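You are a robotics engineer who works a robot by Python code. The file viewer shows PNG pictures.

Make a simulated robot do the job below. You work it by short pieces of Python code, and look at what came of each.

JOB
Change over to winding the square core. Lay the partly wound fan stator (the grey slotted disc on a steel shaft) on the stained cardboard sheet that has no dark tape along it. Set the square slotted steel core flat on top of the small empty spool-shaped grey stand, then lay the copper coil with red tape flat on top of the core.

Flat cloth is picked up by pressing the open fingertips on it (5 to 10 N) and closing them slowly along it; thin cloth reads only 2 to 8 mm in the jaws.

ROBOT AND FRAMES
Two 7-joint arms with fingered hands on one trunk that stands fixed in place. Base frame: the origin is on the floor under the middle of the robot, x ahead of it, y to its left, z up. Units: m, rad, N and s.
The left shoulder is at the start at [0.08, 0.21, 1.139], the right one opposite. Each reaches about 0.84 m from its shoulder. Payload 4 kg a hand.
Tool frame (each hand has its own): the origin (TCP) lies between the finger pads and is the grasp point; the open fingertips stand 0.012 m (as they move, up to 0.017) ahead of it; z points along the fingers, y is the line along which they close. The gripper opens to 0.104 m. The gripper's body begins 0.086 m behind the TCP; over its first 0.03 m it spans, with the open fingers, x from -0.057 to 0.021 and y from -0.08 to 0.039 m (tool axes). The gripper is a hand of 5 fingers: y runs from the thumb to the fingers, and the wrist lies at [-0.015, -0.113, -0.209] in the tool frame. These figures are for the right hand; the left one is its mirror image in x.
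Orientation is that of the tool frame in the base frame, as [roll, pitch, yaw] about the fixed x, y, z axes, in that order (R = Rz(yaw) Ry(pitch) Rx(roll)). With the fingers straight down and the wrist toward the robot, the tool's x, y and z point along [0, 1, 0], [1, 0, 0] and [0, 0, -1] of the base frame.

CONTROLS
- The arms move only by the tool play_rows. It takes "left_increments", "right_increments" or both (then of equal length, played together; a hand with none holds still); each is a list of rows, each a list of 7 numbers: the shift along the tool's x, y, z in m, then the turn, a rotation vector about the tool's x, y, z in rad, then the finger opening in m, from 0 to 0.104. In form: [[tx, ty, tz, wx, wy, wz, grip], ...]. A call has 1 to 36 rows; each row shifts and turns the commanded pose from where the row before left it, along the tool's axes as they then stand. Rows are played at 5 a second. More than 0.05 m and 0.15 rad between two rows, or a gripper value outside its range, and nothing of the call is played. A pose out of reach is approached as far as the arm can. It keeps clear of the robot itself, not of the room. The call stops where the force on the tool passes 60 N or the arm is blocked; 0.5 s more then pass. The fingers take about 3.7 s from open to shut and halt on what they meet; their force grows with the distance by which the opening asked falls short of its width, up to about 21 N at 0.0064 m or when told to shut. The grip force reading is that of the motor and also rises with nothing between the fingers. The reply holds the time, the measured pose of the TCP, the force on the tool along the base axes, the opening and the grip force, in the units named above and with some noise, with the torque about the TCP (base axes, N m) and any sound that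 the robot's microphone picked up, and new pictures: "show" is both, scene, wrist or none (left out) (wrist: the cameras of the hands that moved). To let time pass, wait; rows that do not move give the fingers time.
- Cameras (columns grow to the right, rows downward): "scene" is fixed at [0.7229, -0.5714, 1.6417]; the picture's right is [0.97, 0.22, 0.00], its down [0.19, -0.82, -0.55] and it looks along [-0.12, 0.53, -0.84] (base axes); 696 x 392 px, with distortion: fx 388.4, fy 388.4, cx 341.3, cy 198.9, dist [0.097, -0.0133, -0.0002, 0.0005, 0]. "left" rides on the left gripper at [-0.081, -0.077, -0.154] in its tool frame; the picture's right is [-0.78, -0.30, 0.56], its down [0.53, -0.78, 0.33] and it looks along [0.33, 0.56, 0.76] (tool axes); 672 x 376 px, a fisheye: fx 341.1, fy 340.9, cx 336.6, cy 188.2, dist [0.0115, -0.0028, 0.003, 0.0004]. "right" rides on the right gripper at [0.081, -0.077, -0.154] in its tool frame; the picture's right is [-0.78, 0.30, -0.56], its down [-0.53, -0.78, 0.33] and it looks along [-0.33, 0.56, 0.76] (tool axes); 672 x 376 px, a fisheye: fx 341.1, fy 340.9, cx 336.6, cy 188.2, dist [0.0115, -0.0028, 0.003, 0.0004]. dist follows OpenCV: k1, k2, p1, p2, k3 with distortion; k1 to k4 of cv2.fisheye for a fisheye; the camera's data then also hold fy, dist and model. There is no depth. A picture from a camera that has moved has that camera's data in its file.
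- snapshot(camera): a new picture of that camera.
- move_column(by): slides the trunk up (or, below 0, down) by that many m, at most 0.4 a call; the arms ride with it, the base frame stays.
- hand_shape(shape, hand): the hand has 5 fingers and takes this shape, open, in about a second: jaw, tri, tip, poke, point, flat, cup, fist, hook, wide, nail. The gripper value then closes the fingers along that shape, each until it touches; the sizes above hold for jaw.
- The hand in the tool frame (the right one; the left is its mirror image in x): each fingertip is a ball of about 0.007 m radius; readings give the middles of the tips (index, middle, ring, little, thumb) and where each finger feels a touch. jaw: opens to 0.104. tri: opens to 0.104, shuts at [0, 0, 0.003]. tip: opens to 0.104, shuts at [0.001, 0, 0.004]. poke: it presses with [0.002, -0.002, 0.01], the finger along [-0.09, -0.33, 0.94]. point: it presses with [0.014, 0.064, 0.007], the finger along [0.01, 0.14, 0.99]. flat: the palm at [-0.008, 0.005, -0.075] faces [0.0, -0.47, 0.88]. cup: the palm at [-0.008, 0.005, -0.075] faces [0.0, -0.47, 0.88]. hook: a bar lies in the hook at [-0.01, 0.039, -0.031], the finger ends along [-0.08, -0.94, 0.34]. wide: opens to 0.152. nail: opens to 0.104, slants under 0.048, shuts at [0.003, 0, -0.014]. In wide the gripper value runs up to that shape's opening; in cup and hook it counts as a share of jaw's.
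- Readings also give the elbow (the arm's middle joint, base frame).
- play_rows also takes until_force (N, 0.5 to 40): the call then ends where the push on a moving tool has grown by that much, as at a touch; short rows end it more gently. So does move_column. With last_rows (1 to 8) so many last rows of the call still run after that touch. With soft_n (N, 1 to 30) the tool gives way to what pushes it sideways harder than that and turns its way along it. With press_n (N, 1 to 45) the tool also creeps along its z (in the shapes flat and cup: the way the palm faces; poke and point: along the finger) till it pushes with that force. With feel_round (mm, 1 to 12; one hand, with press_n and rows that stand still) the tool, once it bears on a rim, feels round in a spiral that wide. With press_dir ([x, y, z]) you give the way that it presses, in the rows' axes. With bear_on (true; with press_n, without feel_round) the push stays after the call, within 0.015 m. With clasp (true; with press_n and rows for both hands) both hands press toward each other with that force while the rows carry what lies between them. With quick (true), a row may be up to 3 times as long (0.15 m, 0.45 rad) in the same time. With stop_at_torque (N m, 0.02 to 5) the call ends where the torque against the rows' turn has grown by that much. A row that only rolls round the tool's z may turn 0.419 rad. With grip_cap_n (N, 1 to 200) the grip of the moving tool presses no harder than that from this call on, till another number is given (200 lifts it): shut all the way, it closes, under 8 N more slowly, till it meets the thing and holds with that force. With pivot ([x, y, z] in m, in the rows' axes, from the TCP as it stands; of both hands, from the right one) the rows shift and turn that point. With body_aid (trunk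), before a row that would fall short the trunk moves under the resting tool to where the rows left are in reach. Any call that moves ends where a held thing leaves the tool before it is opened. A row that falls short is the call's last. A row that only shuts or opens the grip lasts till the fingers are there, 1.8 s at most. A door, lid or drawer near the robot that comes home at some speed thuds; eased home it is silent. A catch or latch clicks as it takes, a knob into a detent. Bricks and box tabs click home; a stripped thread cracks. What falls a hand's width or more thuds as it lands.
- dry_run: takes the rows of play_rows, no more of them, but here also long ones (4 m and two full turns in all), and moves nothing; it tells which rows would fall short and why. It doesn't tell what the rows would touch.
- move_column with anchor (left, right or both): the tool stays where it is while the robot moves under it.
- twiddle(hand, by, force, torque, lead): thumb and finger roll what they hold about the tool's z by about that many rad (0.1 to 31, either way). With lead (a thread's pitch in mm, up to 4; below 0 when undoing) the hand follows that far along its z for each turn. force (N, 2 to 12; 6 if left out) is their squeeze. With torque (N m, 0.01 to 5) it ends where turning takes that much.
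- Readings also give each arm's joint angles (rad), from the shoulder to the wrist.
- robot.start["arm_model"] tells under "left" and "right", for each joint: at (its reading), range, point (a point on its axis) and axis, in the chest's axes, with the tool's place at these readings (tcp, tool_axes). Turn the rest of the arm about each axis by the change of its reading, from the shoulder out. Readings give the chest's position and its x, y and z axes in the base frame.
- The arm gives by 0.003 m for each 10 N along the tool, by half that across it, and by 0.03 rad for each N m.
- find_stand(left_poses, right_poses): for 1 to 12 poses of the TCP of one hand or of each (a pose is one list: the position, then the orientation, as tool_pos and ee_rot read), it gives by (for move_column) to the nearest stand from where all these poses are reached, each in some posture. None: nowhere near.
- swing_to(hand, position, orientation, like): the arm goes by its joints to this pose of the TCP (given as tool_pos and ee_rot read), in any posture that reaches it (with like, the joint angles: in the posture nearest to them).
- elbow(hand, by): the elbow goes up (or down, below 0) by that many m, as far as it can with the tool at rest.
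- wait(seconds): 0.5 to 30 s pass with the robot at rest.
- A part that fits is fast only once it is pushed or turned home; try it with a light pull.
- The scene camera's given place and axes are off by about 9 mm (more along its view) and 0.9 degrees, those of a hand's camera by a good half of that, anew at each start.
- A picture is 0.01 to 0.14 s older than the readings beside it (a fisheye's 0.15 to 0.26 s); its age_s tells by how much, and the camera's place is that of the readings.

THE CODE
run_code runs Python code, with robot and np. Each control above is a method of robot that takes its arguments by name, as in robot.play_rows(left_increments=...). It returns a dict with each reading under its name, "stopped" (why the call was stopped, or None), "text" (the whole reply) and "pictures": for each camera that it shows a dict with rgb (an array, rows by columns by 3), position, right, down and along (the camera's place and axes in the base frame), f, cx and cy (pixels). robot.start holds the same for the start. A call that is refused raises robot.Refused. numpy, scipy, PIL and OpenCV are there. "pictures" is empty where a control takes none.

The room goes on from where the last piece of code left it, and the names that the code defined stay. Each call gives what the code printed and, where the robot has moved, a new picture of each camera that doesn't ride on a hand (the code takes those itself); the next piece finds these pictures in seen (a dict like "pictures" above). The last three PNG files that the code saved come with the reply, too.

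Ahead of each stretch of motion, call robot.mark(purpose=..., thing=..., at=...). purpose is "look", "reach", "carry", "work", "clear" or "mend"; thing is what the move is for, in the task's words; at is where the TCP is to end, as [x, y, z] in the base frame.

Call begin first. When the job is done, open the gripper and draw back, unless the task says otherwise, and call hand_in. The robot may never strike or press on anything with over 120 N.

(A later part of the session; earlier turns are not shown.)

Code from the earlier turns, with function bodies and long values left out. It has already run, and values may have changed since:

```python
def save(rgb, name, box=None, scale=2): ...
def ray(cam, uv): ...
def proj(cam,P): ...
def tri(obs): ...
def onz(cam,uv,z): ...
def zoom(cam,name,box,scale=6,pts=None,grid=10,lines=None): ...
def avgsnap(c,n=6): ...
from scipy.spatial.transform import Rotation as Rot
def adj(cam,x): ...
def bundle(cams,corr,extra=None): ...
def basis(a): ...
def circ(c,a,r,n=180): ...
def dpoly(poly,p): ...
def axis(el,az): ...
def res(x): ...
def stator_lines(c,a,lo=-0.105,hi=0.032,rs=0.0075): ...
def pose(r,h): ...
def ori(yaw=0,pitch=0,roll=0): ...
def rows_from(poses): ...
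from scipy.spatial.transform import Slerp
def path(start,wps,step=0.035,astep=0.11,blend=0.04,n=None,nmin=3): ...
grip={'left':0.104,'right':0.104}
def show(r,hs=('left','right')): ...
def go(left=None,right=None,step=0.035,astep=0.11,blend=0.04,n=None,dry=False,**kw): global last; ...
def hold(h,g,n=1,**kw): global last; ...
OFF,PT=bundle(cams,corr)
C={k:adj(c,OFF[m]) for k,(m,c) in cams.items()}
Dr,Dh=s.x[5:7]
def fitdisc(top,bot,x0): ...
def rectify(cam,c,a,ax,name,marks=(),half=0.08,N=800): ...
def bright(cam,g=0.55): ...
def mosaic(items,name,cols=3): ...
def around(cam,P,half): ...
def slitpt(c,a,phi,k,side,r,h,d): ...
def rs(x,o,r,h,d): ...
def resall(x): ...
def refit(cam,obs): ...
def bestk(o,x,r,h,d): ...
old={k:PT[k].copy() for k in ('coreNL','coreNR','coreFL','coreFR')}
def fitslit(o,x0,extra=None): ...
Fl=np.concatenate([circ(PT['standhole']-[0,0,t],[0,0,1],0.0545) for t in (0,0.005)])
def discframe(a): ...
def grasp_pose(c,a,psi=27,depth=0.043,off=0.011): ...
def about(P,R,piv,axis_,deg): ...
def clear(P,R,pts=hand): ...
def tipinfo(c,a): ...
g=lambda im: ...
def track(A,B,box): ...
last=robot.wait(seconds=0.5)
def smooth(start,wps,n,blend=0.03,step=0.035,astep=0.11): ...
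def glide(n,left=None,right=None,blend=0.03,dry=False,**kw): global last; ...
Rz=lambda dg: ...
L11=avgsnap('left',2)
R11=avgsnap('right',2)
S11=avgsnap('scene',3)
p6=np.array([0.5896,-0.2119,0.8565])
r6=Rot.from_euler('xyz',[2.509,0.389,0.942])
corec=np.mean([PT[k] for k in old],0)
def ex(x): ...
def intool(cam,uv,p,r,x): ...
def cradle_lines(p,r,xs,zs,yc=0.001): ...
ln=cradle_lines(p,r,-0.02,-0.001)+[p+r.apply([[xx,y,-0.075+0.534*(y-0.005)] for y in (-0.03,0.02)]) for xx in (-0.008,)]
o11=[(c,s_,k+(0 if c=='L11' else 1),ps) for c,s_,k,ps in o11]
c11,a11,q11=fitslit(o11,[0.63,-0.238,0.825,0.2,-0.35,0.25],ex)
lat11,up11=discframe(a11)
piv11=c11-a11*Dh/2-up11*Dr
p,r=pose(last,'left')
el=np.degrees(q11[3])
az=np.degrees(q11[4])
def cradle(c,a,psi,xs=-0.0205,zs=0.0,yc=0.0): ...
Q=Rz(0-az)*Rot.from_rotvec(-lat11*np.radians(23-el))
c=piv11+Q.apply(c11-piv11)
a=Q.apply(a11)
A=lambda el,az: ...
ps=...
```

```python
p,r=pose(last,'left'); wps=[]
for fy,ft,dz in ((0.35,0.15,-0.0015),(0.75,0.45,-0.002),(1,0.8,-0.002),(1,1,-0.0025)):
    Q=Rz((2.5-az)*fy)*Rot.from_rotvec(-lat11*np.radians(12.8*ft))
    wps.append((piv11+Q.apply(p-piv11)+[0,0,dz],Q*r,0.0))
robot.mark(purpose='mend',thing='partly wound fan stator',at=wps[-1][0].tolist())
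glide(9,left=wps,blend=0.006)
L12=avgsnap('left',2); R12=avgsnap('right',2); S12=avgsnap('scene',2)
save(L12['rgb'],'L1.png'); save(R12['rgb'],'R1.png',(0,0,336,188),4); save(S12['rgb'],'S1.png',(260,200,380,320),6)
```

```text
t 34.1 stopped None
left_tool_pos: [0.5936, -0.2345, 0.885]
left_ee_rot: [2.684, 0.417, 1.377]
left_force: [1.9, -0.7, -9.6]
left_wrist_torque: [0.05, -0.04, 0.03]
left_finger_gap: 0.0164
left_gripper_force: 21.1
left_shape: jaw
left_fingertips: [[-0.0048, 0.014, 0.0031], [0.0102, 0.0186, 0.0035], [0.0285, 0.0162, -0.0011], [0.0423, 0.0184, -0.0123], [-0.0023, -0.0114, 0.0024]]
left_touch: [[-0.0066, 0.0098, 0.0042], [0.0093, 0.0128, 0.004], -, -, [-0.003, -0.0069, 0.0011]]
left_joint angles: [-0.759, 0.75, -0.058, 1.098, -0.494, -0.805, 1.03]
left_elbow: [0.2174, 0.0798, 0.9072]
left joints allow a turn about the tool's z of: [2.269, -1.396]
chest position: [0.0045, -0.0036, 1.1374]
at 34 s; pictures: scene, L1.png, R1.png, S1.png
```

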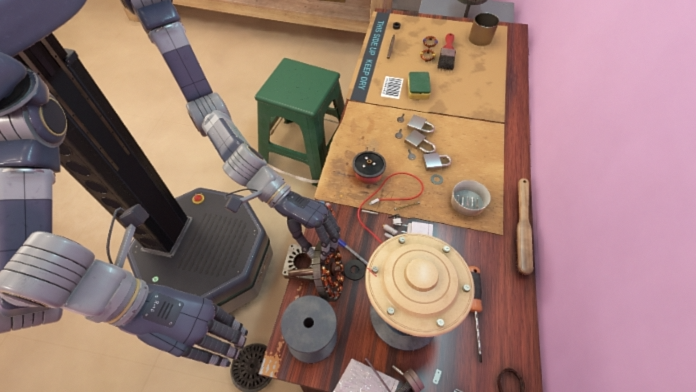

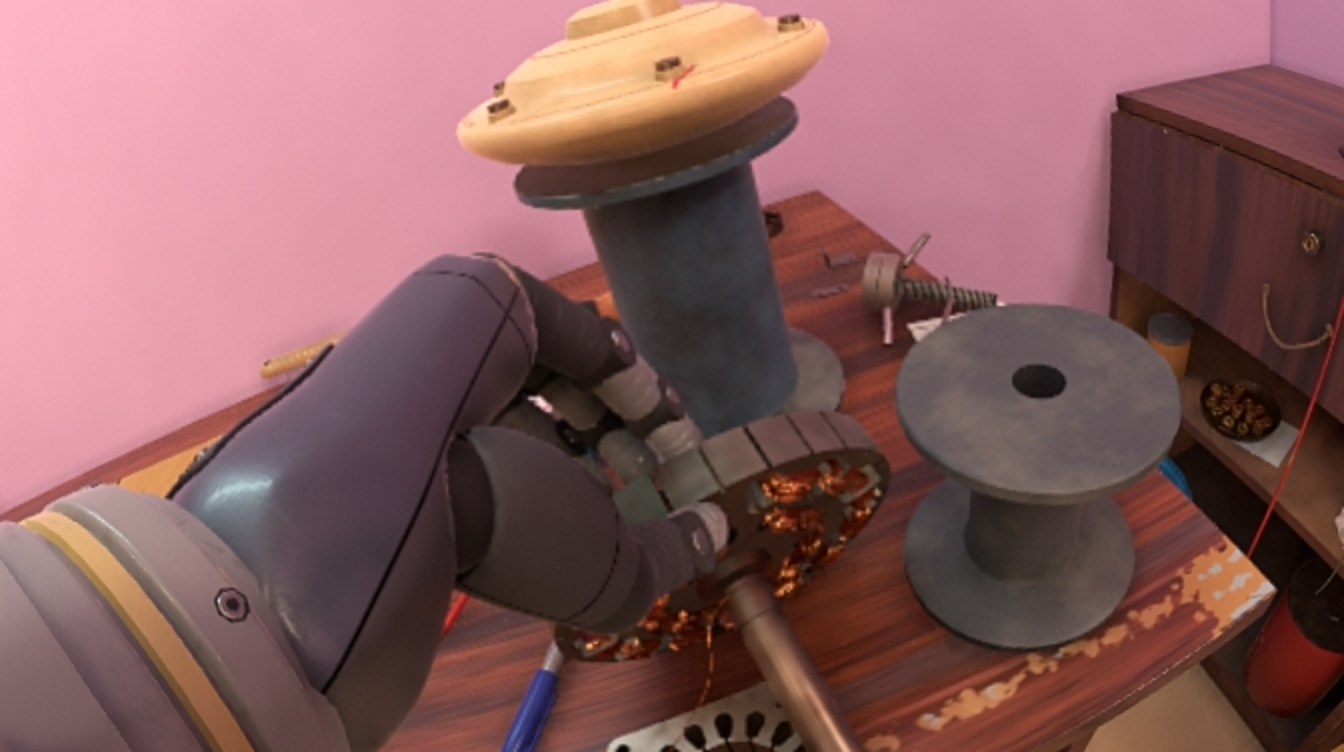

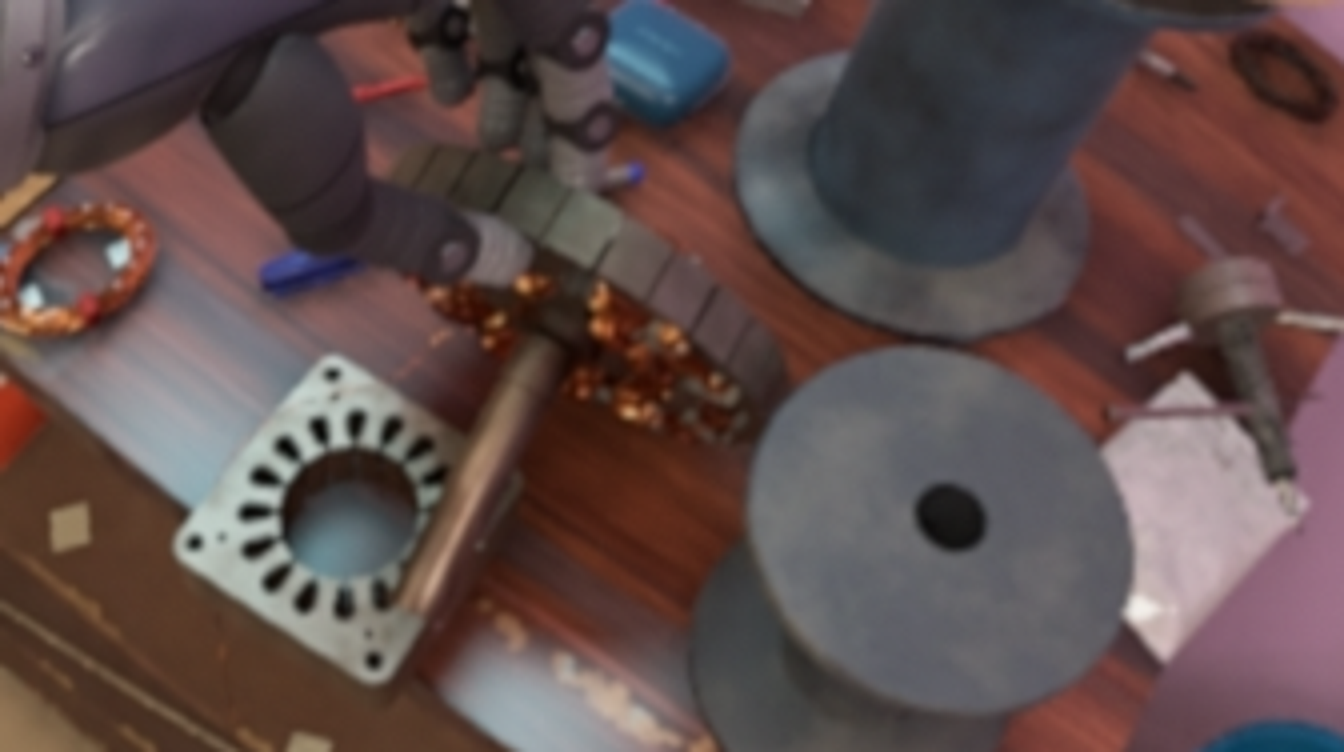

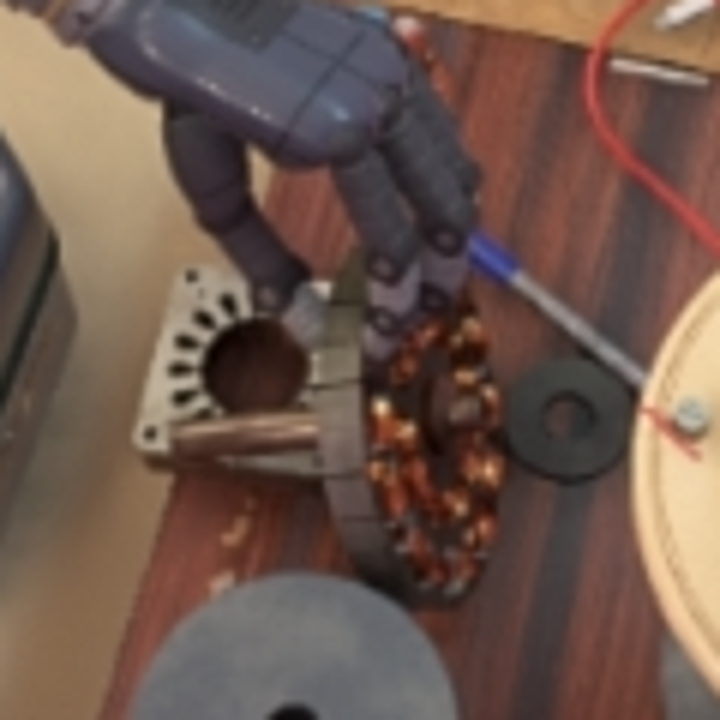

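```python
C['S12']=adj(S12,OFF['scene']); C['L12']=adj(L12,OFF['left']); C['R12']=dict(C['R1'],rgb=R12['rgb'])
zoom(C['S12'],'a.png',(270,210,370,310),9)
zoom(bright(C['L12'],0.7),'b.png',(270,80,650,376),4)
zoom(bright(C['R12'],0.8),'c.png',(40,10,210,180),6)
```

```text
at 34 s; pictures: a.png, b.png, c.png
```

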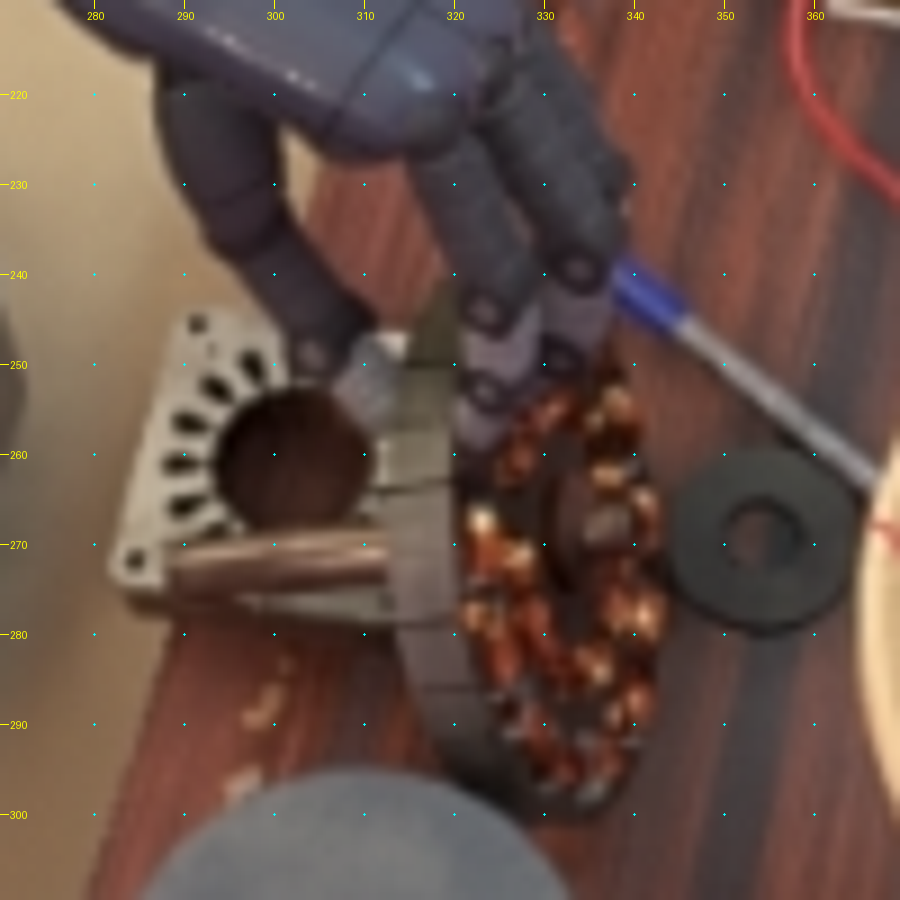

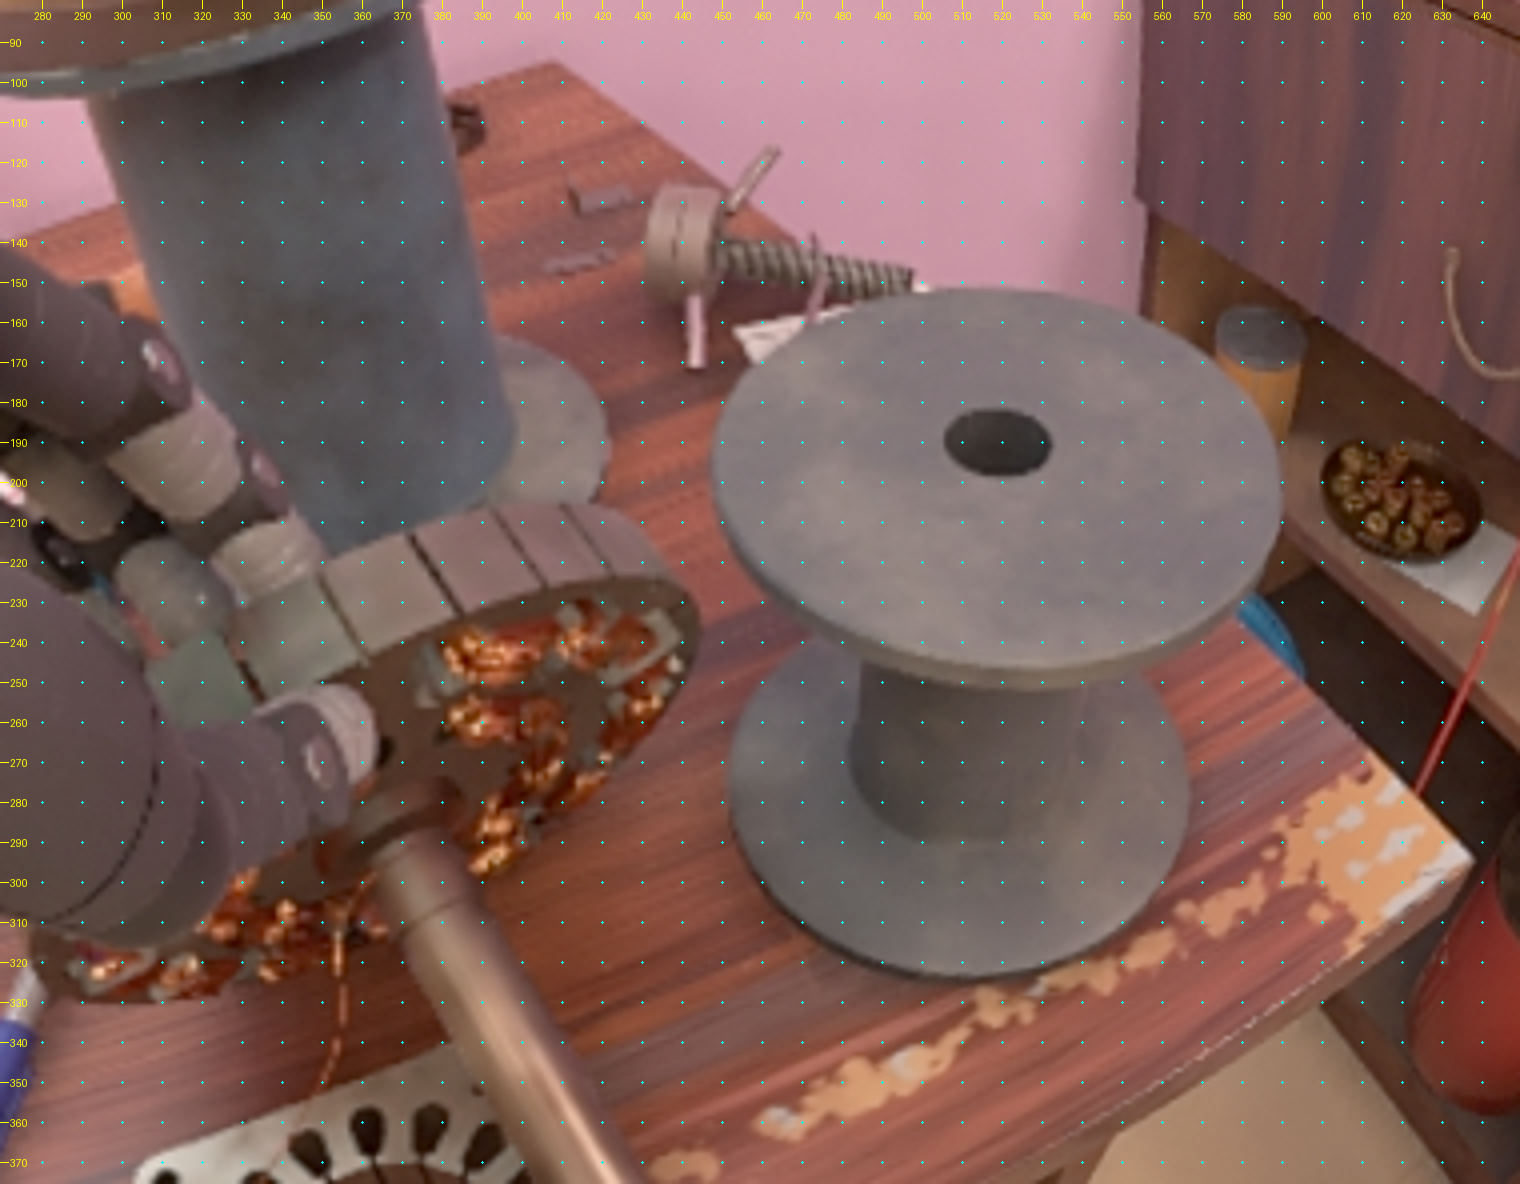

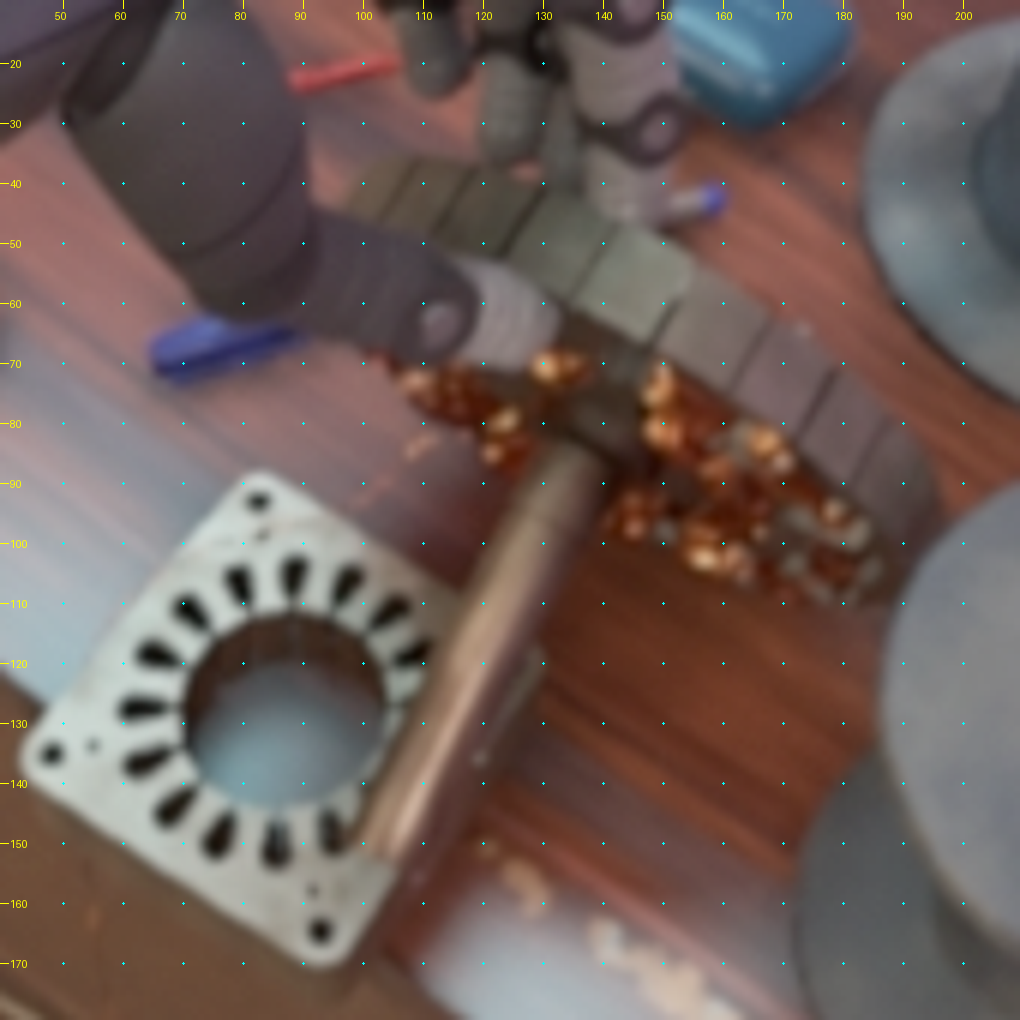

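```python
C['L12']=refit(adj(L12,OFF['left']),{'farcorner':(408,94.5),'standhole':(519,190),'tablecorner':(638,294),'coreFL':(311,375)})
o12=[('L12',1,-1,[(348.5,222.5),(372,213),(393,207),(410,205)]),('L12',-1,-1,[(361,245.5),(385.5,233),(407,226),(423.5,223.5)]),
('R12',-1,-2,[(123,52),(134.5,59),(147,66.5),(160,75),(172,83.5),(181,91)]),('R12',1,-2,[(130,42),(142,46.5),(155,54),(167,62),(178.5,71),(187,80)]),('S12',-1,-2,[(314.5,250),(313,256.7),(312,264.3)]),('S12',-1,2,[(313.5,279),(316,286)])]
def ex(x):
    a=axis(x[3],x[4]); tip=x[:3]-0.0965*a; B=proj(C['L12'],circ(x[:3]-a*Dh/2,a,Dr))
    return np.r_[2*(proj(C['R12'],tip)[0]-(104,153.7)),2*(proj(C['S12'],tip)[0]-(288.5,274)),[dpoly(B,np.array(q)) for q in [(444.5,237),(433,260),(305,330)]]]
c12,a12,q12=fitslit(o12,[0.62,-0.238,0.825,0.35,0.15,0.25],ex)
tipinfo(c12,a12)
print(tri([(C['R12'],(104,153.7)),(C['S12'],(288.5,274))]), 'core edge',onz(C['R1'],(105,158),.7777))
```

```text
refit [0.0025 0.0019 0.0006] [-0.0146  0.0018 -0.0045] 22.94
[ 0.6189 -0.2398  0.8237  0.3524  0.1806  0.2148] 17.531754289853154 [20.2 10.3 12.3]
[ 0.1  0.4 -0.2 -0.1 -0.4 -0.1 -0.3 -0.   0.8 -1.1  0.1  0.6 -0.3  0.5
  0.1  0.  -1.3  2.9 -0.1  1.4  0.6  0.8  0.2  0.1 -0.6 -0.3 -0.8 -0.2
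  0.1 -0.6  0.7  0.2  0.7 -0.3  1.  -0.4  0.3 -1.2  0.3 -2.2 -1.1  0.3
 -0.6 -0.2  0.  -0.8 -0.2 -0.5 -1.1 -0.5  0.7 -2.8  1.5 -1.7  1.2  1.5
  2.2]
lowest [ 0.63480723 -0.23692099  0.75653364] tip [ 0.53123341 -0.25577658  0.79089807]
ax 0.0115 r 0.0665 ang 2
ax 0.0187 r 0.0606 ang 13
ax 0.0196 r 0.0625 ang 31
ax 0.0244 r 0.0749 ang 41
ax -0.0130 r 0.0647 ang 7
(array([ 0.52851113, -0.25716291,  0.78923332]), [0.0007, 0.0007]) core edge [ 0.52917651 -0.25716279  0.7777    ]
at 34 s; pictures: none, as the robot has not moved
```

```python
p,r=pose(last,'left'); lat12,up12=discframe(a12); piv12=c12-a12*Dh/2-up12*Dr; wps=[]
for fy,ft,dz in ((0.7,0.1,-0.001),(1,1,-0.0025)):
    Q=Rz(-8.5*fy)*Rot.from_rotvec(-lat12*np.radians(1.8*ft))
    wps.append((piv12+Q.apply(p-piv12)+[0,0,dz],Q*r,0.0))
robot.mark(purpose='mend',thing='partly wound fan stator',at=wps[-1][0].tolist())
glide(5,left=wps,blend=0.003)
R13=avgsnap('right',2); S13=avgsnap('scene',2)
C['S13']=adj(S13,OFF['scene']); C['R13']=dict(C['R1'],rgb=R13['rgb'])
zoom(C['S13'],'a.png',(270,210,370,310),8)
zoom(bright(C['R13'],0.8),'c.png',(40,10,210,180),5)
```

```text
t 35.7 stopped None
left_tool_pos: [0.5887, -0.2278, 0.8823]
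left_ee_rot: [2.646, 0.41, 1.218]
left_force: [1.9, -0.1, -2.8]
left_wrist_torque: [0.04, -0.09, 0.06]
left_finger_gap: 0.0164
left_gripper_force: 20.7
left_shape: jaw
left_fingertips: [[-0.0055, 0.015, 0.003], [0.0102, 0.0186, 0.0035], [0.0269, 0.0148, -0.0003], [0.0423, 0.0184, -0.0123], [-0.0029, -0.0119, 0.002]]
left_touch: [[-0.0061, 0.0103, 0.0039], [0.011, 0.0132, 0.0042], [0.0259, 0.0096, -0.0003], -, [-0.0036, -0.0064, 0.0011]]
left_joint angles: [-0.677, 0.693, -0.089, 1.164, -0.271, -0.709, 0.789]
left_elbow: [0.2193, 0.1012, 0.8947]
left joints allow a turn about the tool's z of: [2.094, -1.745]
chest position: [0.0036, -0.001, 1.1381]
at 36 s; pictures: scene, a.png, c.png
```

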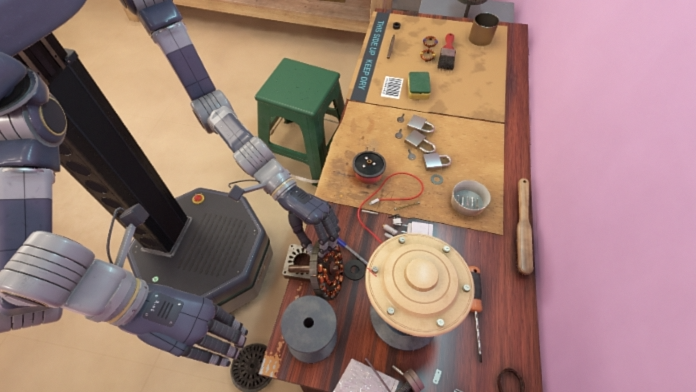

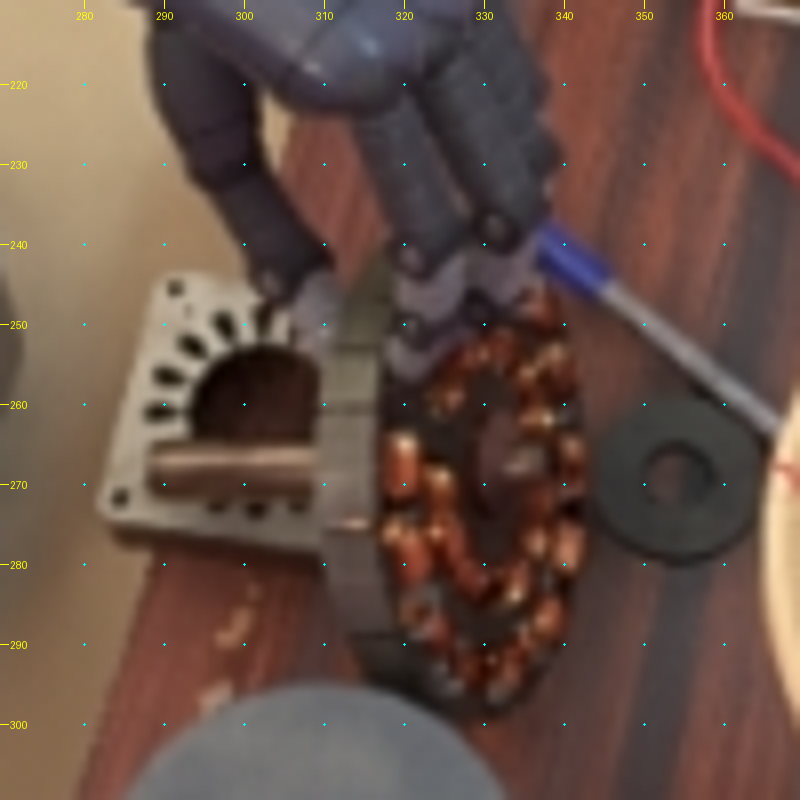

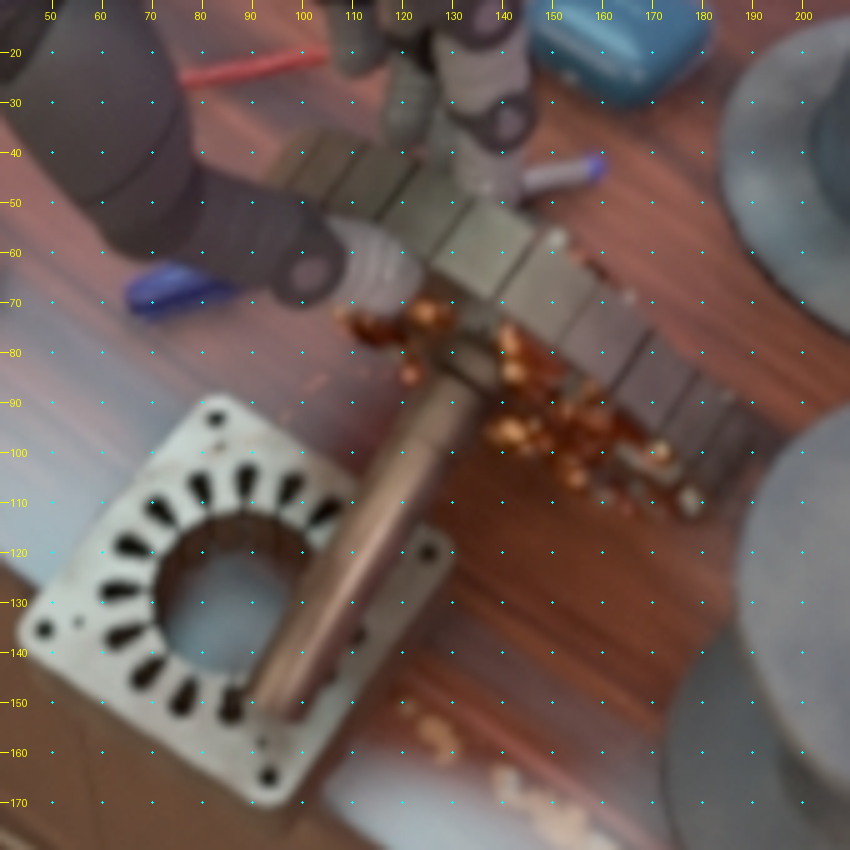

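```python
last=robot.play_rows(left_increments=[[0,0,0,0,0,0,0.042]]); grip['left']=0.042; show(last,('left',))
L14=avgsnap('left',3); R14=avgsnap('right',2); S14=avgsnap('scene',2)
C['S14']=adj(S14,OFF['scene']); C['R14']=dict(C['R1'],rgb=R14['rgb']); C['L14']=adj(L14,OFF['left'])
zoom(C['S14'],'a.png',(270,210,370,310),9)
zoom(bright(C['L14'],0.7),'b.png',(270,80,650,376),4)
zoom(bright(C['R14'],0.8),'c.png',(40,10,210,180),6)
```

```text
t 37.9 stopped None
left_tool_pos: [0.5884, -0.2273, 0.8825]
left_ee_rot: [2.648, 0.409, 1.219]
left_force: [-0.2, 0.6, 0.5]
left_mean force: [0.12, -0.33, -1.33]
left_wrist_torque: [0.01, -0.02, -0.02]
left_finger_gap: 0.0436
left_gripper_force: 0.1
left_shape: jaw
left_fingertips: [[-0.0062, 0.028, 0.0042], [0.0118, 0.028, 0.004], [0.0269, 0.0279, 0.0013], [0.0419, 0.0302, -0.0133], [0.0004, -0.0302, 0.0019]]
left_joint angles: [-0.677, 0.695, -0.089, 1.162, -0.269, -0.712, 0.787]
left_elbow: [0.2193, 0.1012, 0.8947]
left joints allow a turn about the tool's z of: [2.094, -1.745]
chest position: [0.0017, -0.0025, 1.1383]
at 38 s; pictures: scene, a.png, b.png, c.png
```

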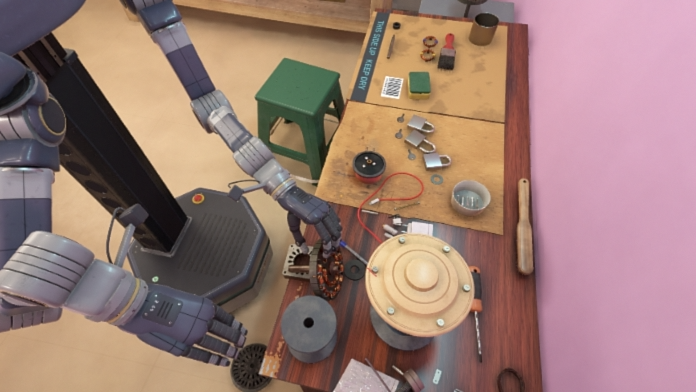

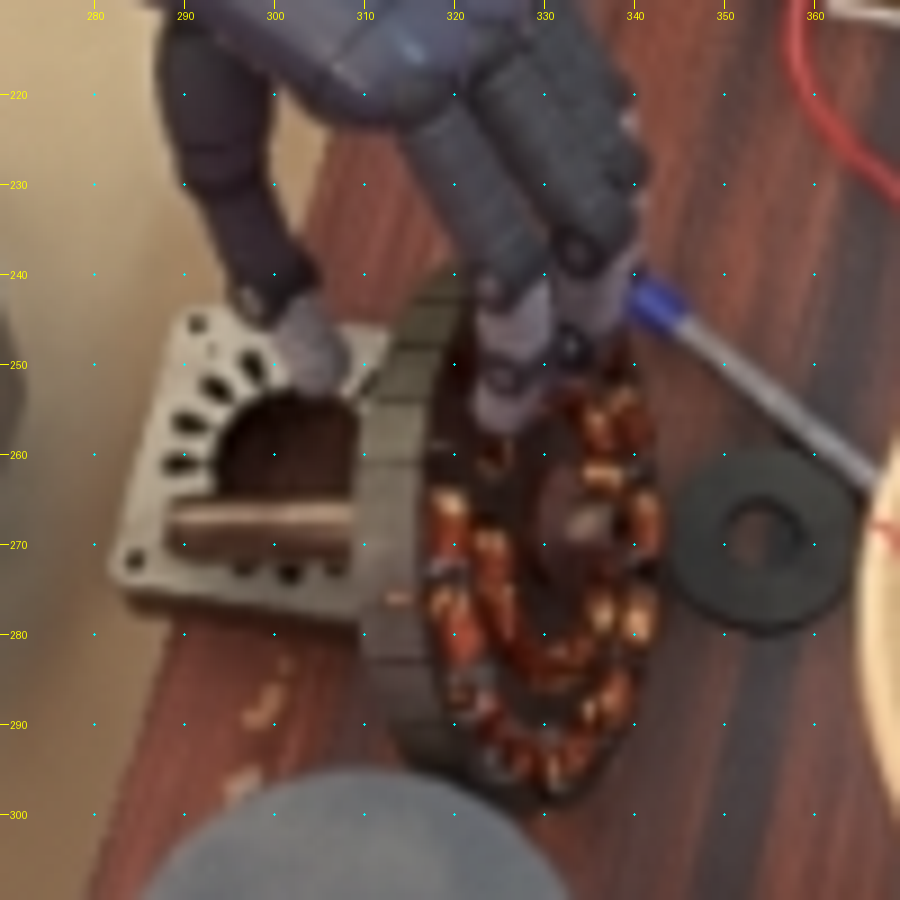

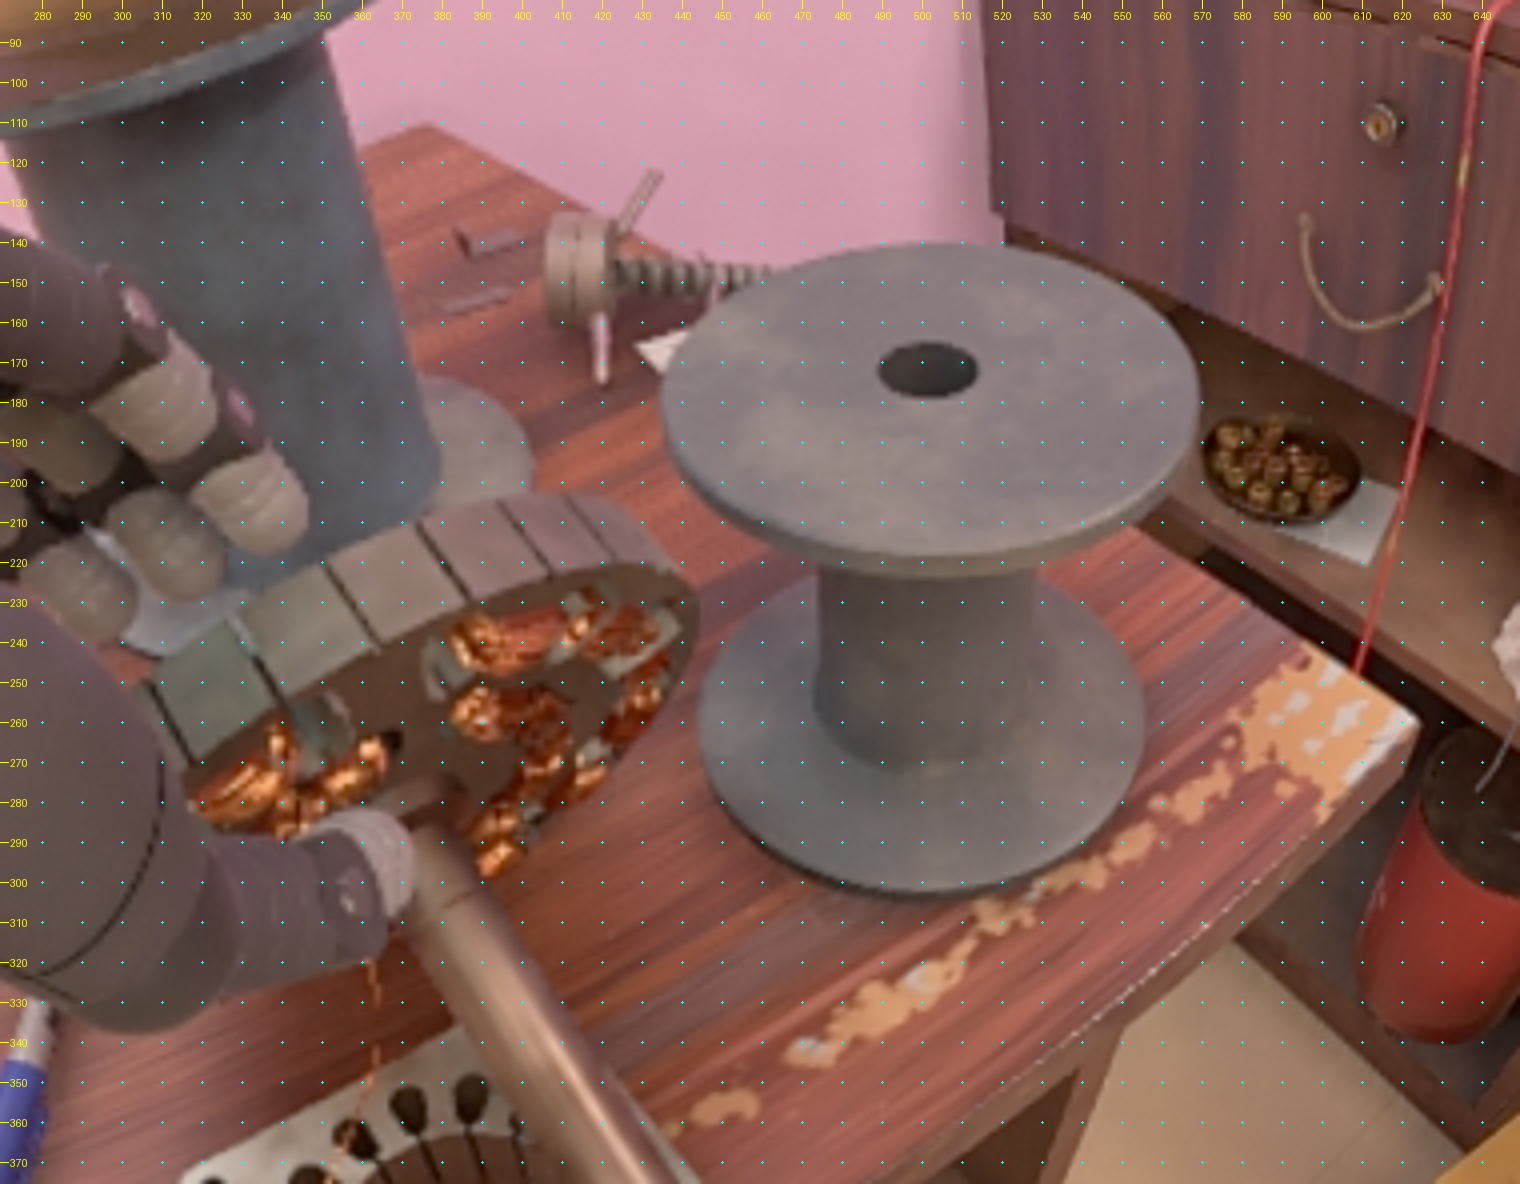

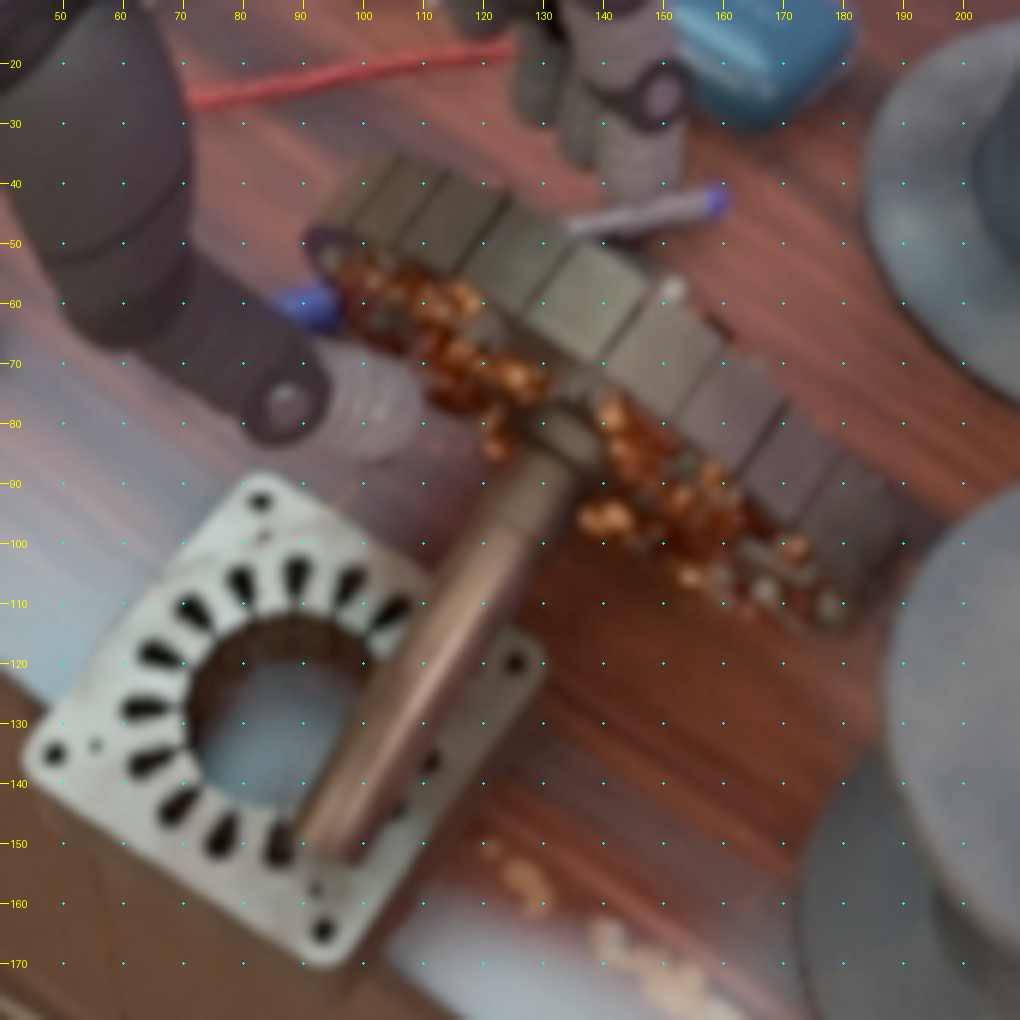

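```python
C['L14']=refit(adj(L14,OFF['left']),{'farcorner':(376.3,110),'standhole':(501.4,171.8),'tablecorner':(624.5,259.5)})
o14=[('L14',1,-3,[(306,250),(327,234),(351,220.5),(374,210.5),(394.5,204.7),(411,203)]),('L14',-1,-3,[(319.5,269.5),(340.5,256),(364,242),(388,231),(409,224),(425,220.5)]),
('R14',-1,-4,[(105,50.5),(114.5,55),(125.5,62),(138.5,70),(150.5,79.5),(162,88),(171.5,96)]),('R14',1,-4,[(114.5,38),(124.5,41.5),(135.5,48),(148,56.5),(160,66),(171,76),(180.5,86)]),('S14',-1,-2,[(312.5,247.3),(310.5,253.5),(309.3,261)]),('S14',-1,2,[(308.7,276),(309.7,283)])]
def ex(x):
    a=axis(x[3],x[4]); tip=x[:3]-0.0975*a; B=proj(C['L14'],circ(x[:3]-a*Dh/2,a,Dr))
    return np.r_[2*(proj(C['R14'],tip)[0]-(94,151.3)),2*(proj(C['S14'],tip)[0]-(288.6,268.4)),[dpoly(B,np.array(q)) for q in [(444.5,235),(433,258)]],((x[:3]-a*Dh/2)[2]-Dr*np.cos(x[3])-0.7557)/0.0007]
c14,a14,q14=fitslit(o14,[0.62,-0.238,0.825,0.39,0.05,0.25],ex)
tipinfo(c14,a14)
lat14,up14=discframe(a14)
stub=c14+0.027*a14; print('stub px',proj(C['S14'],stub))
f=lambda PR:[*map(float,PR[0]),*map(float,PR[1].as_euler('xyz'))]
az=np.degrees(q14[4])
plist=[cradle(c14,a14,66),cradle(c14+[0,0.005,0.04],A(19,az),78),cradle(c14+[0,0.04,0.09],A(15,az),85),cradle(np.array([0.625,0.08,0.925]),A(15,5),85),cradle(np.array([0.635,0.26,0.91]),A(15,8),85),cradle(np.array([0.64,0.265,0.826]),A(18,8),68),cradle(np.array([0.625,0.245,0.82]),A(33,8),52)]
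print(robot.find_stand(left_poses=[f(x) for x in plist])['text'])
for P_,R_ in plist:
    w=P_+R_.apply([0.015,-0.113,-0.209]); print('wrist',w.round(3),[round(np.linalg.norm(w-[0.08,0.21,1.138-dz]),3) for dz in (0,0.08,0.12)],clear(P_,R_))
```

```text
refit [-0.      0.0019 -0.0015] [-0.0002 -0.0018 -0.0025] 3.05
[ 0.6191 -0.2414  0.8135  0.3215  0.0264  0.2316] 172.25182858353105 [18.4  1.5 13.3]
[  5.7  -3.    4.5  -1.2   2.4   0.3   1.2   1.5   0.5   2.5   0.4   3.5
   2.5  -2.3   2.3  -3.4   1.6  -2.1   0.1  -0.6  -0.8   0.7  -0.5   2.6
  -0.4  -0.7  -2.2  -2.6  -3.5  -4.7  -5.5  -5.8  -5.9  -6.8  -6.1  -6.
  -5.4  -4.5  -0.2   0.3  -2.3  -0.8  -3.6  -2.7  -5.1  -4.4  -5.6  -5.6
  -5.6  -6.2  -5.2  -6.6   3.2   4.3   3.2   4.1   3.    3.6   2.7   3.4
   2.4   3.4   1.7   0.4   2.5   1.9   1.8   7.7 -14.1]
lowest [ 0.63309582 -0.24092586  0.74583652] tip [ 0.52896842 -0.24377028  0.78343146]
ax 0.0195 r 0.0782 ang 2
ax 0.0230 r 0.0721 ang 15
ax 0.0257 r 0.0725 ang 27
ax 0.0304 r 0.0879 ang 37
ax -0.0364 r 0.0718 ang 15
stub px [[339.14746383 272.23937595]]
by: -0.3
wrist [ 0.49  -0.039  0.828] [np.float64(0.571), np.float64(0.532), np.float64(0.516)] (np.float64(0.113), np.float64(0.066), np.float64(0.749))
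wrist [ 0.504 -0.028  0.825] [np.float64(0.578), np.float64(0.539), np.float64(0.523)] (np.float64(0.086), np.float64(0.071), np.float64(0.775))
wrist [0.509 0.007 0.858] [np.float64(0.551), np.float64(0.515), np.float64(0.501)] (np.float64(0.08), np.float64(0.112), np.float64(0.819))
wrist [0.502 0.281 0.879] [np.float64(0.5), np.float64(0.464), np.float64(0.45)] (np.float64(0.285), np.float64(0.394), np.float64(0.84))
wrist [0.502 0.455 0.864] [np.float64(0.559), np.float64(0.525), np.float64(0.511)] (np.float64(0.454), np.float64(0.571), np.float64(0.825))
wrist [0.491 0.453 0.834] [np.float64(0.566), np.float64(0.527), np.float64(0.512)] (np.float64(0.469), np.float64(0.573), np.float64(0.761))
wrist [0.451 0.409 0.843] [np.float64(0.514), np.float64(0.473), np.float64(0.456)] (np.float64(0.456), np.float64(0.553), np.float64(0.769))
at 38 s; pictures: scene
```

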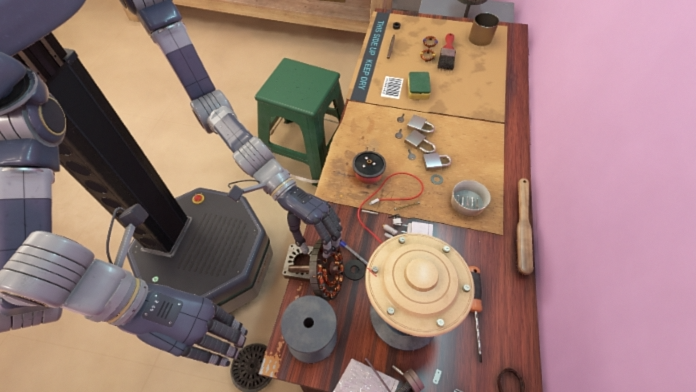

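```python
o14=[(c,s_,-3 if c=='R14' else k,ps) for c,s_,k,ps in o14]
c14,a14,q14=fitslit(o14,[0.62,-0.238,0.825,0.39,0.05,0.25],ex)
tipinfo(c14,a14); lat14,up14=discframe(a14); az=np.degrees(q14[4]); el=np.degrees(q14[3])
print('stub px',proj(C['S14'],c14+0.026*a14))
AM=robot.start['arm_model']
def fk(h,q,chest):
    m=AM[h]; pts=np.array(m['point']); ax=np.array(m['axis']); ax=ax/np.linalg.norm(ax,axis=1)[:,None]
    R=np.eye(3); t=np.zeros(3); J=[]; Ax=[]
    for i in range(7):
        J.append(R@pts[i]+t); Ax.append(R@ax[i])
        Ri=Rot.from_rotvec(ax[i]*(q[i]-m['at'][i])).as_matrix()
        t=t+R@(pts[i]-Ri@pts[i]); R=R@Ri
    return R@np.array(m['tcp'])+t+chest,Rot.from_matrix(R@np.array(m['tool_axes']).T),np.array(J)+chest,np.array(Ax)
def ik(h,P,Rq,q0,chest):
    q=np.array(q0,float); lo,hi=np.array(AM[h]['range']).T
    for it in range(60):
        p_,r_,J,Ax=fk(h,q,chest); e=np.r_[P-p_,(Rq*r_.inv()).as_rotvec()*0.3]
        if np.linalg.norm(e)<2e-4: break
        Jm=np.r_[np.cross(Ax,p_-J).T,Ax.T*0.3]
        q=np.clip(q+Jm.T@np.linalg.solve(Jm@Jm.T+1e-4*np.eye(6),e),lo,hi)
    return q,np.linalg.norm(e),J
chest=np.array(last['chest position']); q0=last['left_joint angles']
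print(fk('left',q0,chest)[0],last['left_tool_pos'])
plist=[cradle(c14,a14,66),cradle(c14+[0,0.005,0.04],A(19,az),78),cradle(c14+[0,0.04,0.09],A(15,az),85),cradle(np.array([0.625,0.08,0.925]),A(15,5),85),cradle(np.array([0.635,0.26,0.91]),A(15,8),85),cradle(np.array([0.64,0.265,0.826]),A(18,8),68),cradle(np.array([0.625,0.245,0.82]),A(33,8),52)]
for dz in (0,-0.08,-0.15):
    q=q0; prev=pose(last,'left'); print('dz',dz)
    for f_ in np.linspace(0,1,6): q,e,J=ik('left',*prev,q,chest+[0,0,dz*f_])
    for P_,R_ in plist:
        for s_ in np.linspace(0,1,9)[1:]:
            q,e,J=ik('left',prev[0]+(P_-prev[0])*s_,Slerp([0,1],Rot.concatenate([prev[1],R_]))(s_),q,chest+[0,0,dz])
        prev=(P_,R_); print(q.round(2),round(e,4),'elbow',J[3].round(2))
print(robot.dry_run(left_increments=rows_from([(*pose(last,'left'),0.03)]+[(*x,0.03) for x in plist]))['text'])
```

```text
[ 0.6151 -0.2381  0.8226  0.3927  0.0616  0.2182] 19.179228980715024 [22.5  3.5 12.5]
[ 0.5 -1.2  0.3 -0.4 -0.7 -0.2 -1.1 -0.2 -1.2 -0.3 -1.3 -0.4 -1.2  1.3
 -0.3 -0.7  0.1 -0.7 -0.7 -0.6 -1.2 -0.6 -0.9  0.  -0.1  1.3  0.2  1.6
  0.6  1.3 -0.2  1.5 -0.   0.8 -0.4  1.2 -0.7  1.5  0.   0.9 -0.1  2.
  0.3  2.1 -0.1  1.6 -0.2  1.1 -0.4  0.2 -1.1 -1.3 -0.6  0.9 -0.5  0.7
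 -0.5  0.2  0.1  0.1  0.2  0.1 -0.3  0.1  1.2  0.6  0.3  1.   0.6]
lowest [ 0.63382152 -0.23671354  0.75613871] tip [ 0.52746188 -0.24351492  0.78622779]
ax 0.0251 r 0.0666 ang 0
ax 0.0285 r 0.0596 ang 15
ax 0.0314 r 0.0599 ang 29
ax 0.0370 r 0.0754 ang 40
ax -0.0307 r 0.0639 ang 16
stub px [[337.06535031 268.12660193]]
[ 0.58627534 -0.22702408  0.88678891] [0.5884, -0.2273, 0.8825]
dz 0
[-0.28  0.79 -0.92  0.58  0.68  0.29  0.98] 0.0002 elbow [0.28 0.17 0.92]
[-0.22  0.85 -1.12  0.56  0.65  0.43  1.34] 0.0001 elbow [0.3  0.18 0.94]
[-0.01  0.86 -1.23  0.79  0.63  0.38  1.51] 0.0002 elbow [0.3  0.22 0.94]
[ 0.77  1.06 -1.8   1.04  0.46  0.67  1.98] 0.0 elbow [0.26 0.41 1.  ]
[ 0.86  1.13 -1.9   0.61  0.42  1.11  2.22] 0.0 elbow [0.24 0.43 1.02]
[ 0.84  1.08 -1.94  0.54  0.35  0.98  2.  ] 0.0002 elbow [0.24 0.42 1.  ]
[ 1.06  1.01 -1.84  0.95  0.3   0.63  1.49] 0.0 elbow [0.19 0.44 0.98]
dz -0.08
[-0.28  0.72 -0.61  0.89  0.95 -0.03  0.44] 0.0002 elbow [0.26 0.17 0.82]
[-0.06  0.93 -1.23  0.87  1.12  0.22  0.95] 0.0 elbow [0.32 0.21 0.87]
[ 0.09  0.99 -1.33  1.03  1.13  0.21  1.13] 0.0002 elbow [0.32 0.25 0.89]
[ 0.79  1.38 -1.99  1.24  0.93  0.63  1.83] 0.0 elbow [0.28 0.43 1.01]
[ 0.91  1.43 -2.18  0.88  0.8   1.04  2.16] 0.0 elbow [0.25 0.46 1.03]
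[ 0.91  1.38 -2.23  0.86  0.74  0.88  1.93] 0.0002 elbow [0.25 0.45 1.01]
[ 1.09  1.32 -2.04  1.19  0.76  0.55  1.34] 0.0 elbow [0.2  0.48 0.99]
dz -0.15
[-0.5   0.71 -0.11  1.06  0.62 -0.31  0.47] 0.0 elbow [0.24 0.12 0.75]
[-0.38  0.75 -0.28  1.04  1.14 -0.27  0.26] 0.0 elbow [0.26 0.14 0.76]
[-0.32  0.74 -0.23  1.16  1.15 -0.39  0.39] 0.0001 elbow [0.26 0.15 0.75]
[ 0.22  0.64 -0.07  1.35  1.44 -1.    0.19] 0.0 elbow [0.24 0.25 0.74]
[ 0.51  0.81  0.04  1.02  1.56 -1.32 -0.02] 0.0 elbow [0.26 0.31 0.77]
[ 0.55  0.74 -0.02  1.03  1.41 -1.26 -0.24] 0.0002 elbow [0.24 0.31 0.75]
[ 0.52  0.57 -0.04  1.33  1.31 -1.09 -0.42] 0.0 elbow [0.2  0.28 0.73]
every row is in reach
left fingertips at the last pose, as now bent (base frame): [[0.656, 0.254, 0.823], [0.661, 0.266, 0.812], [0.666, 0.279, 0.803], [0.666, 0.299, 0.801], [0.609, 0.253, 0.789]]
at 38 s; pictures: scene
```

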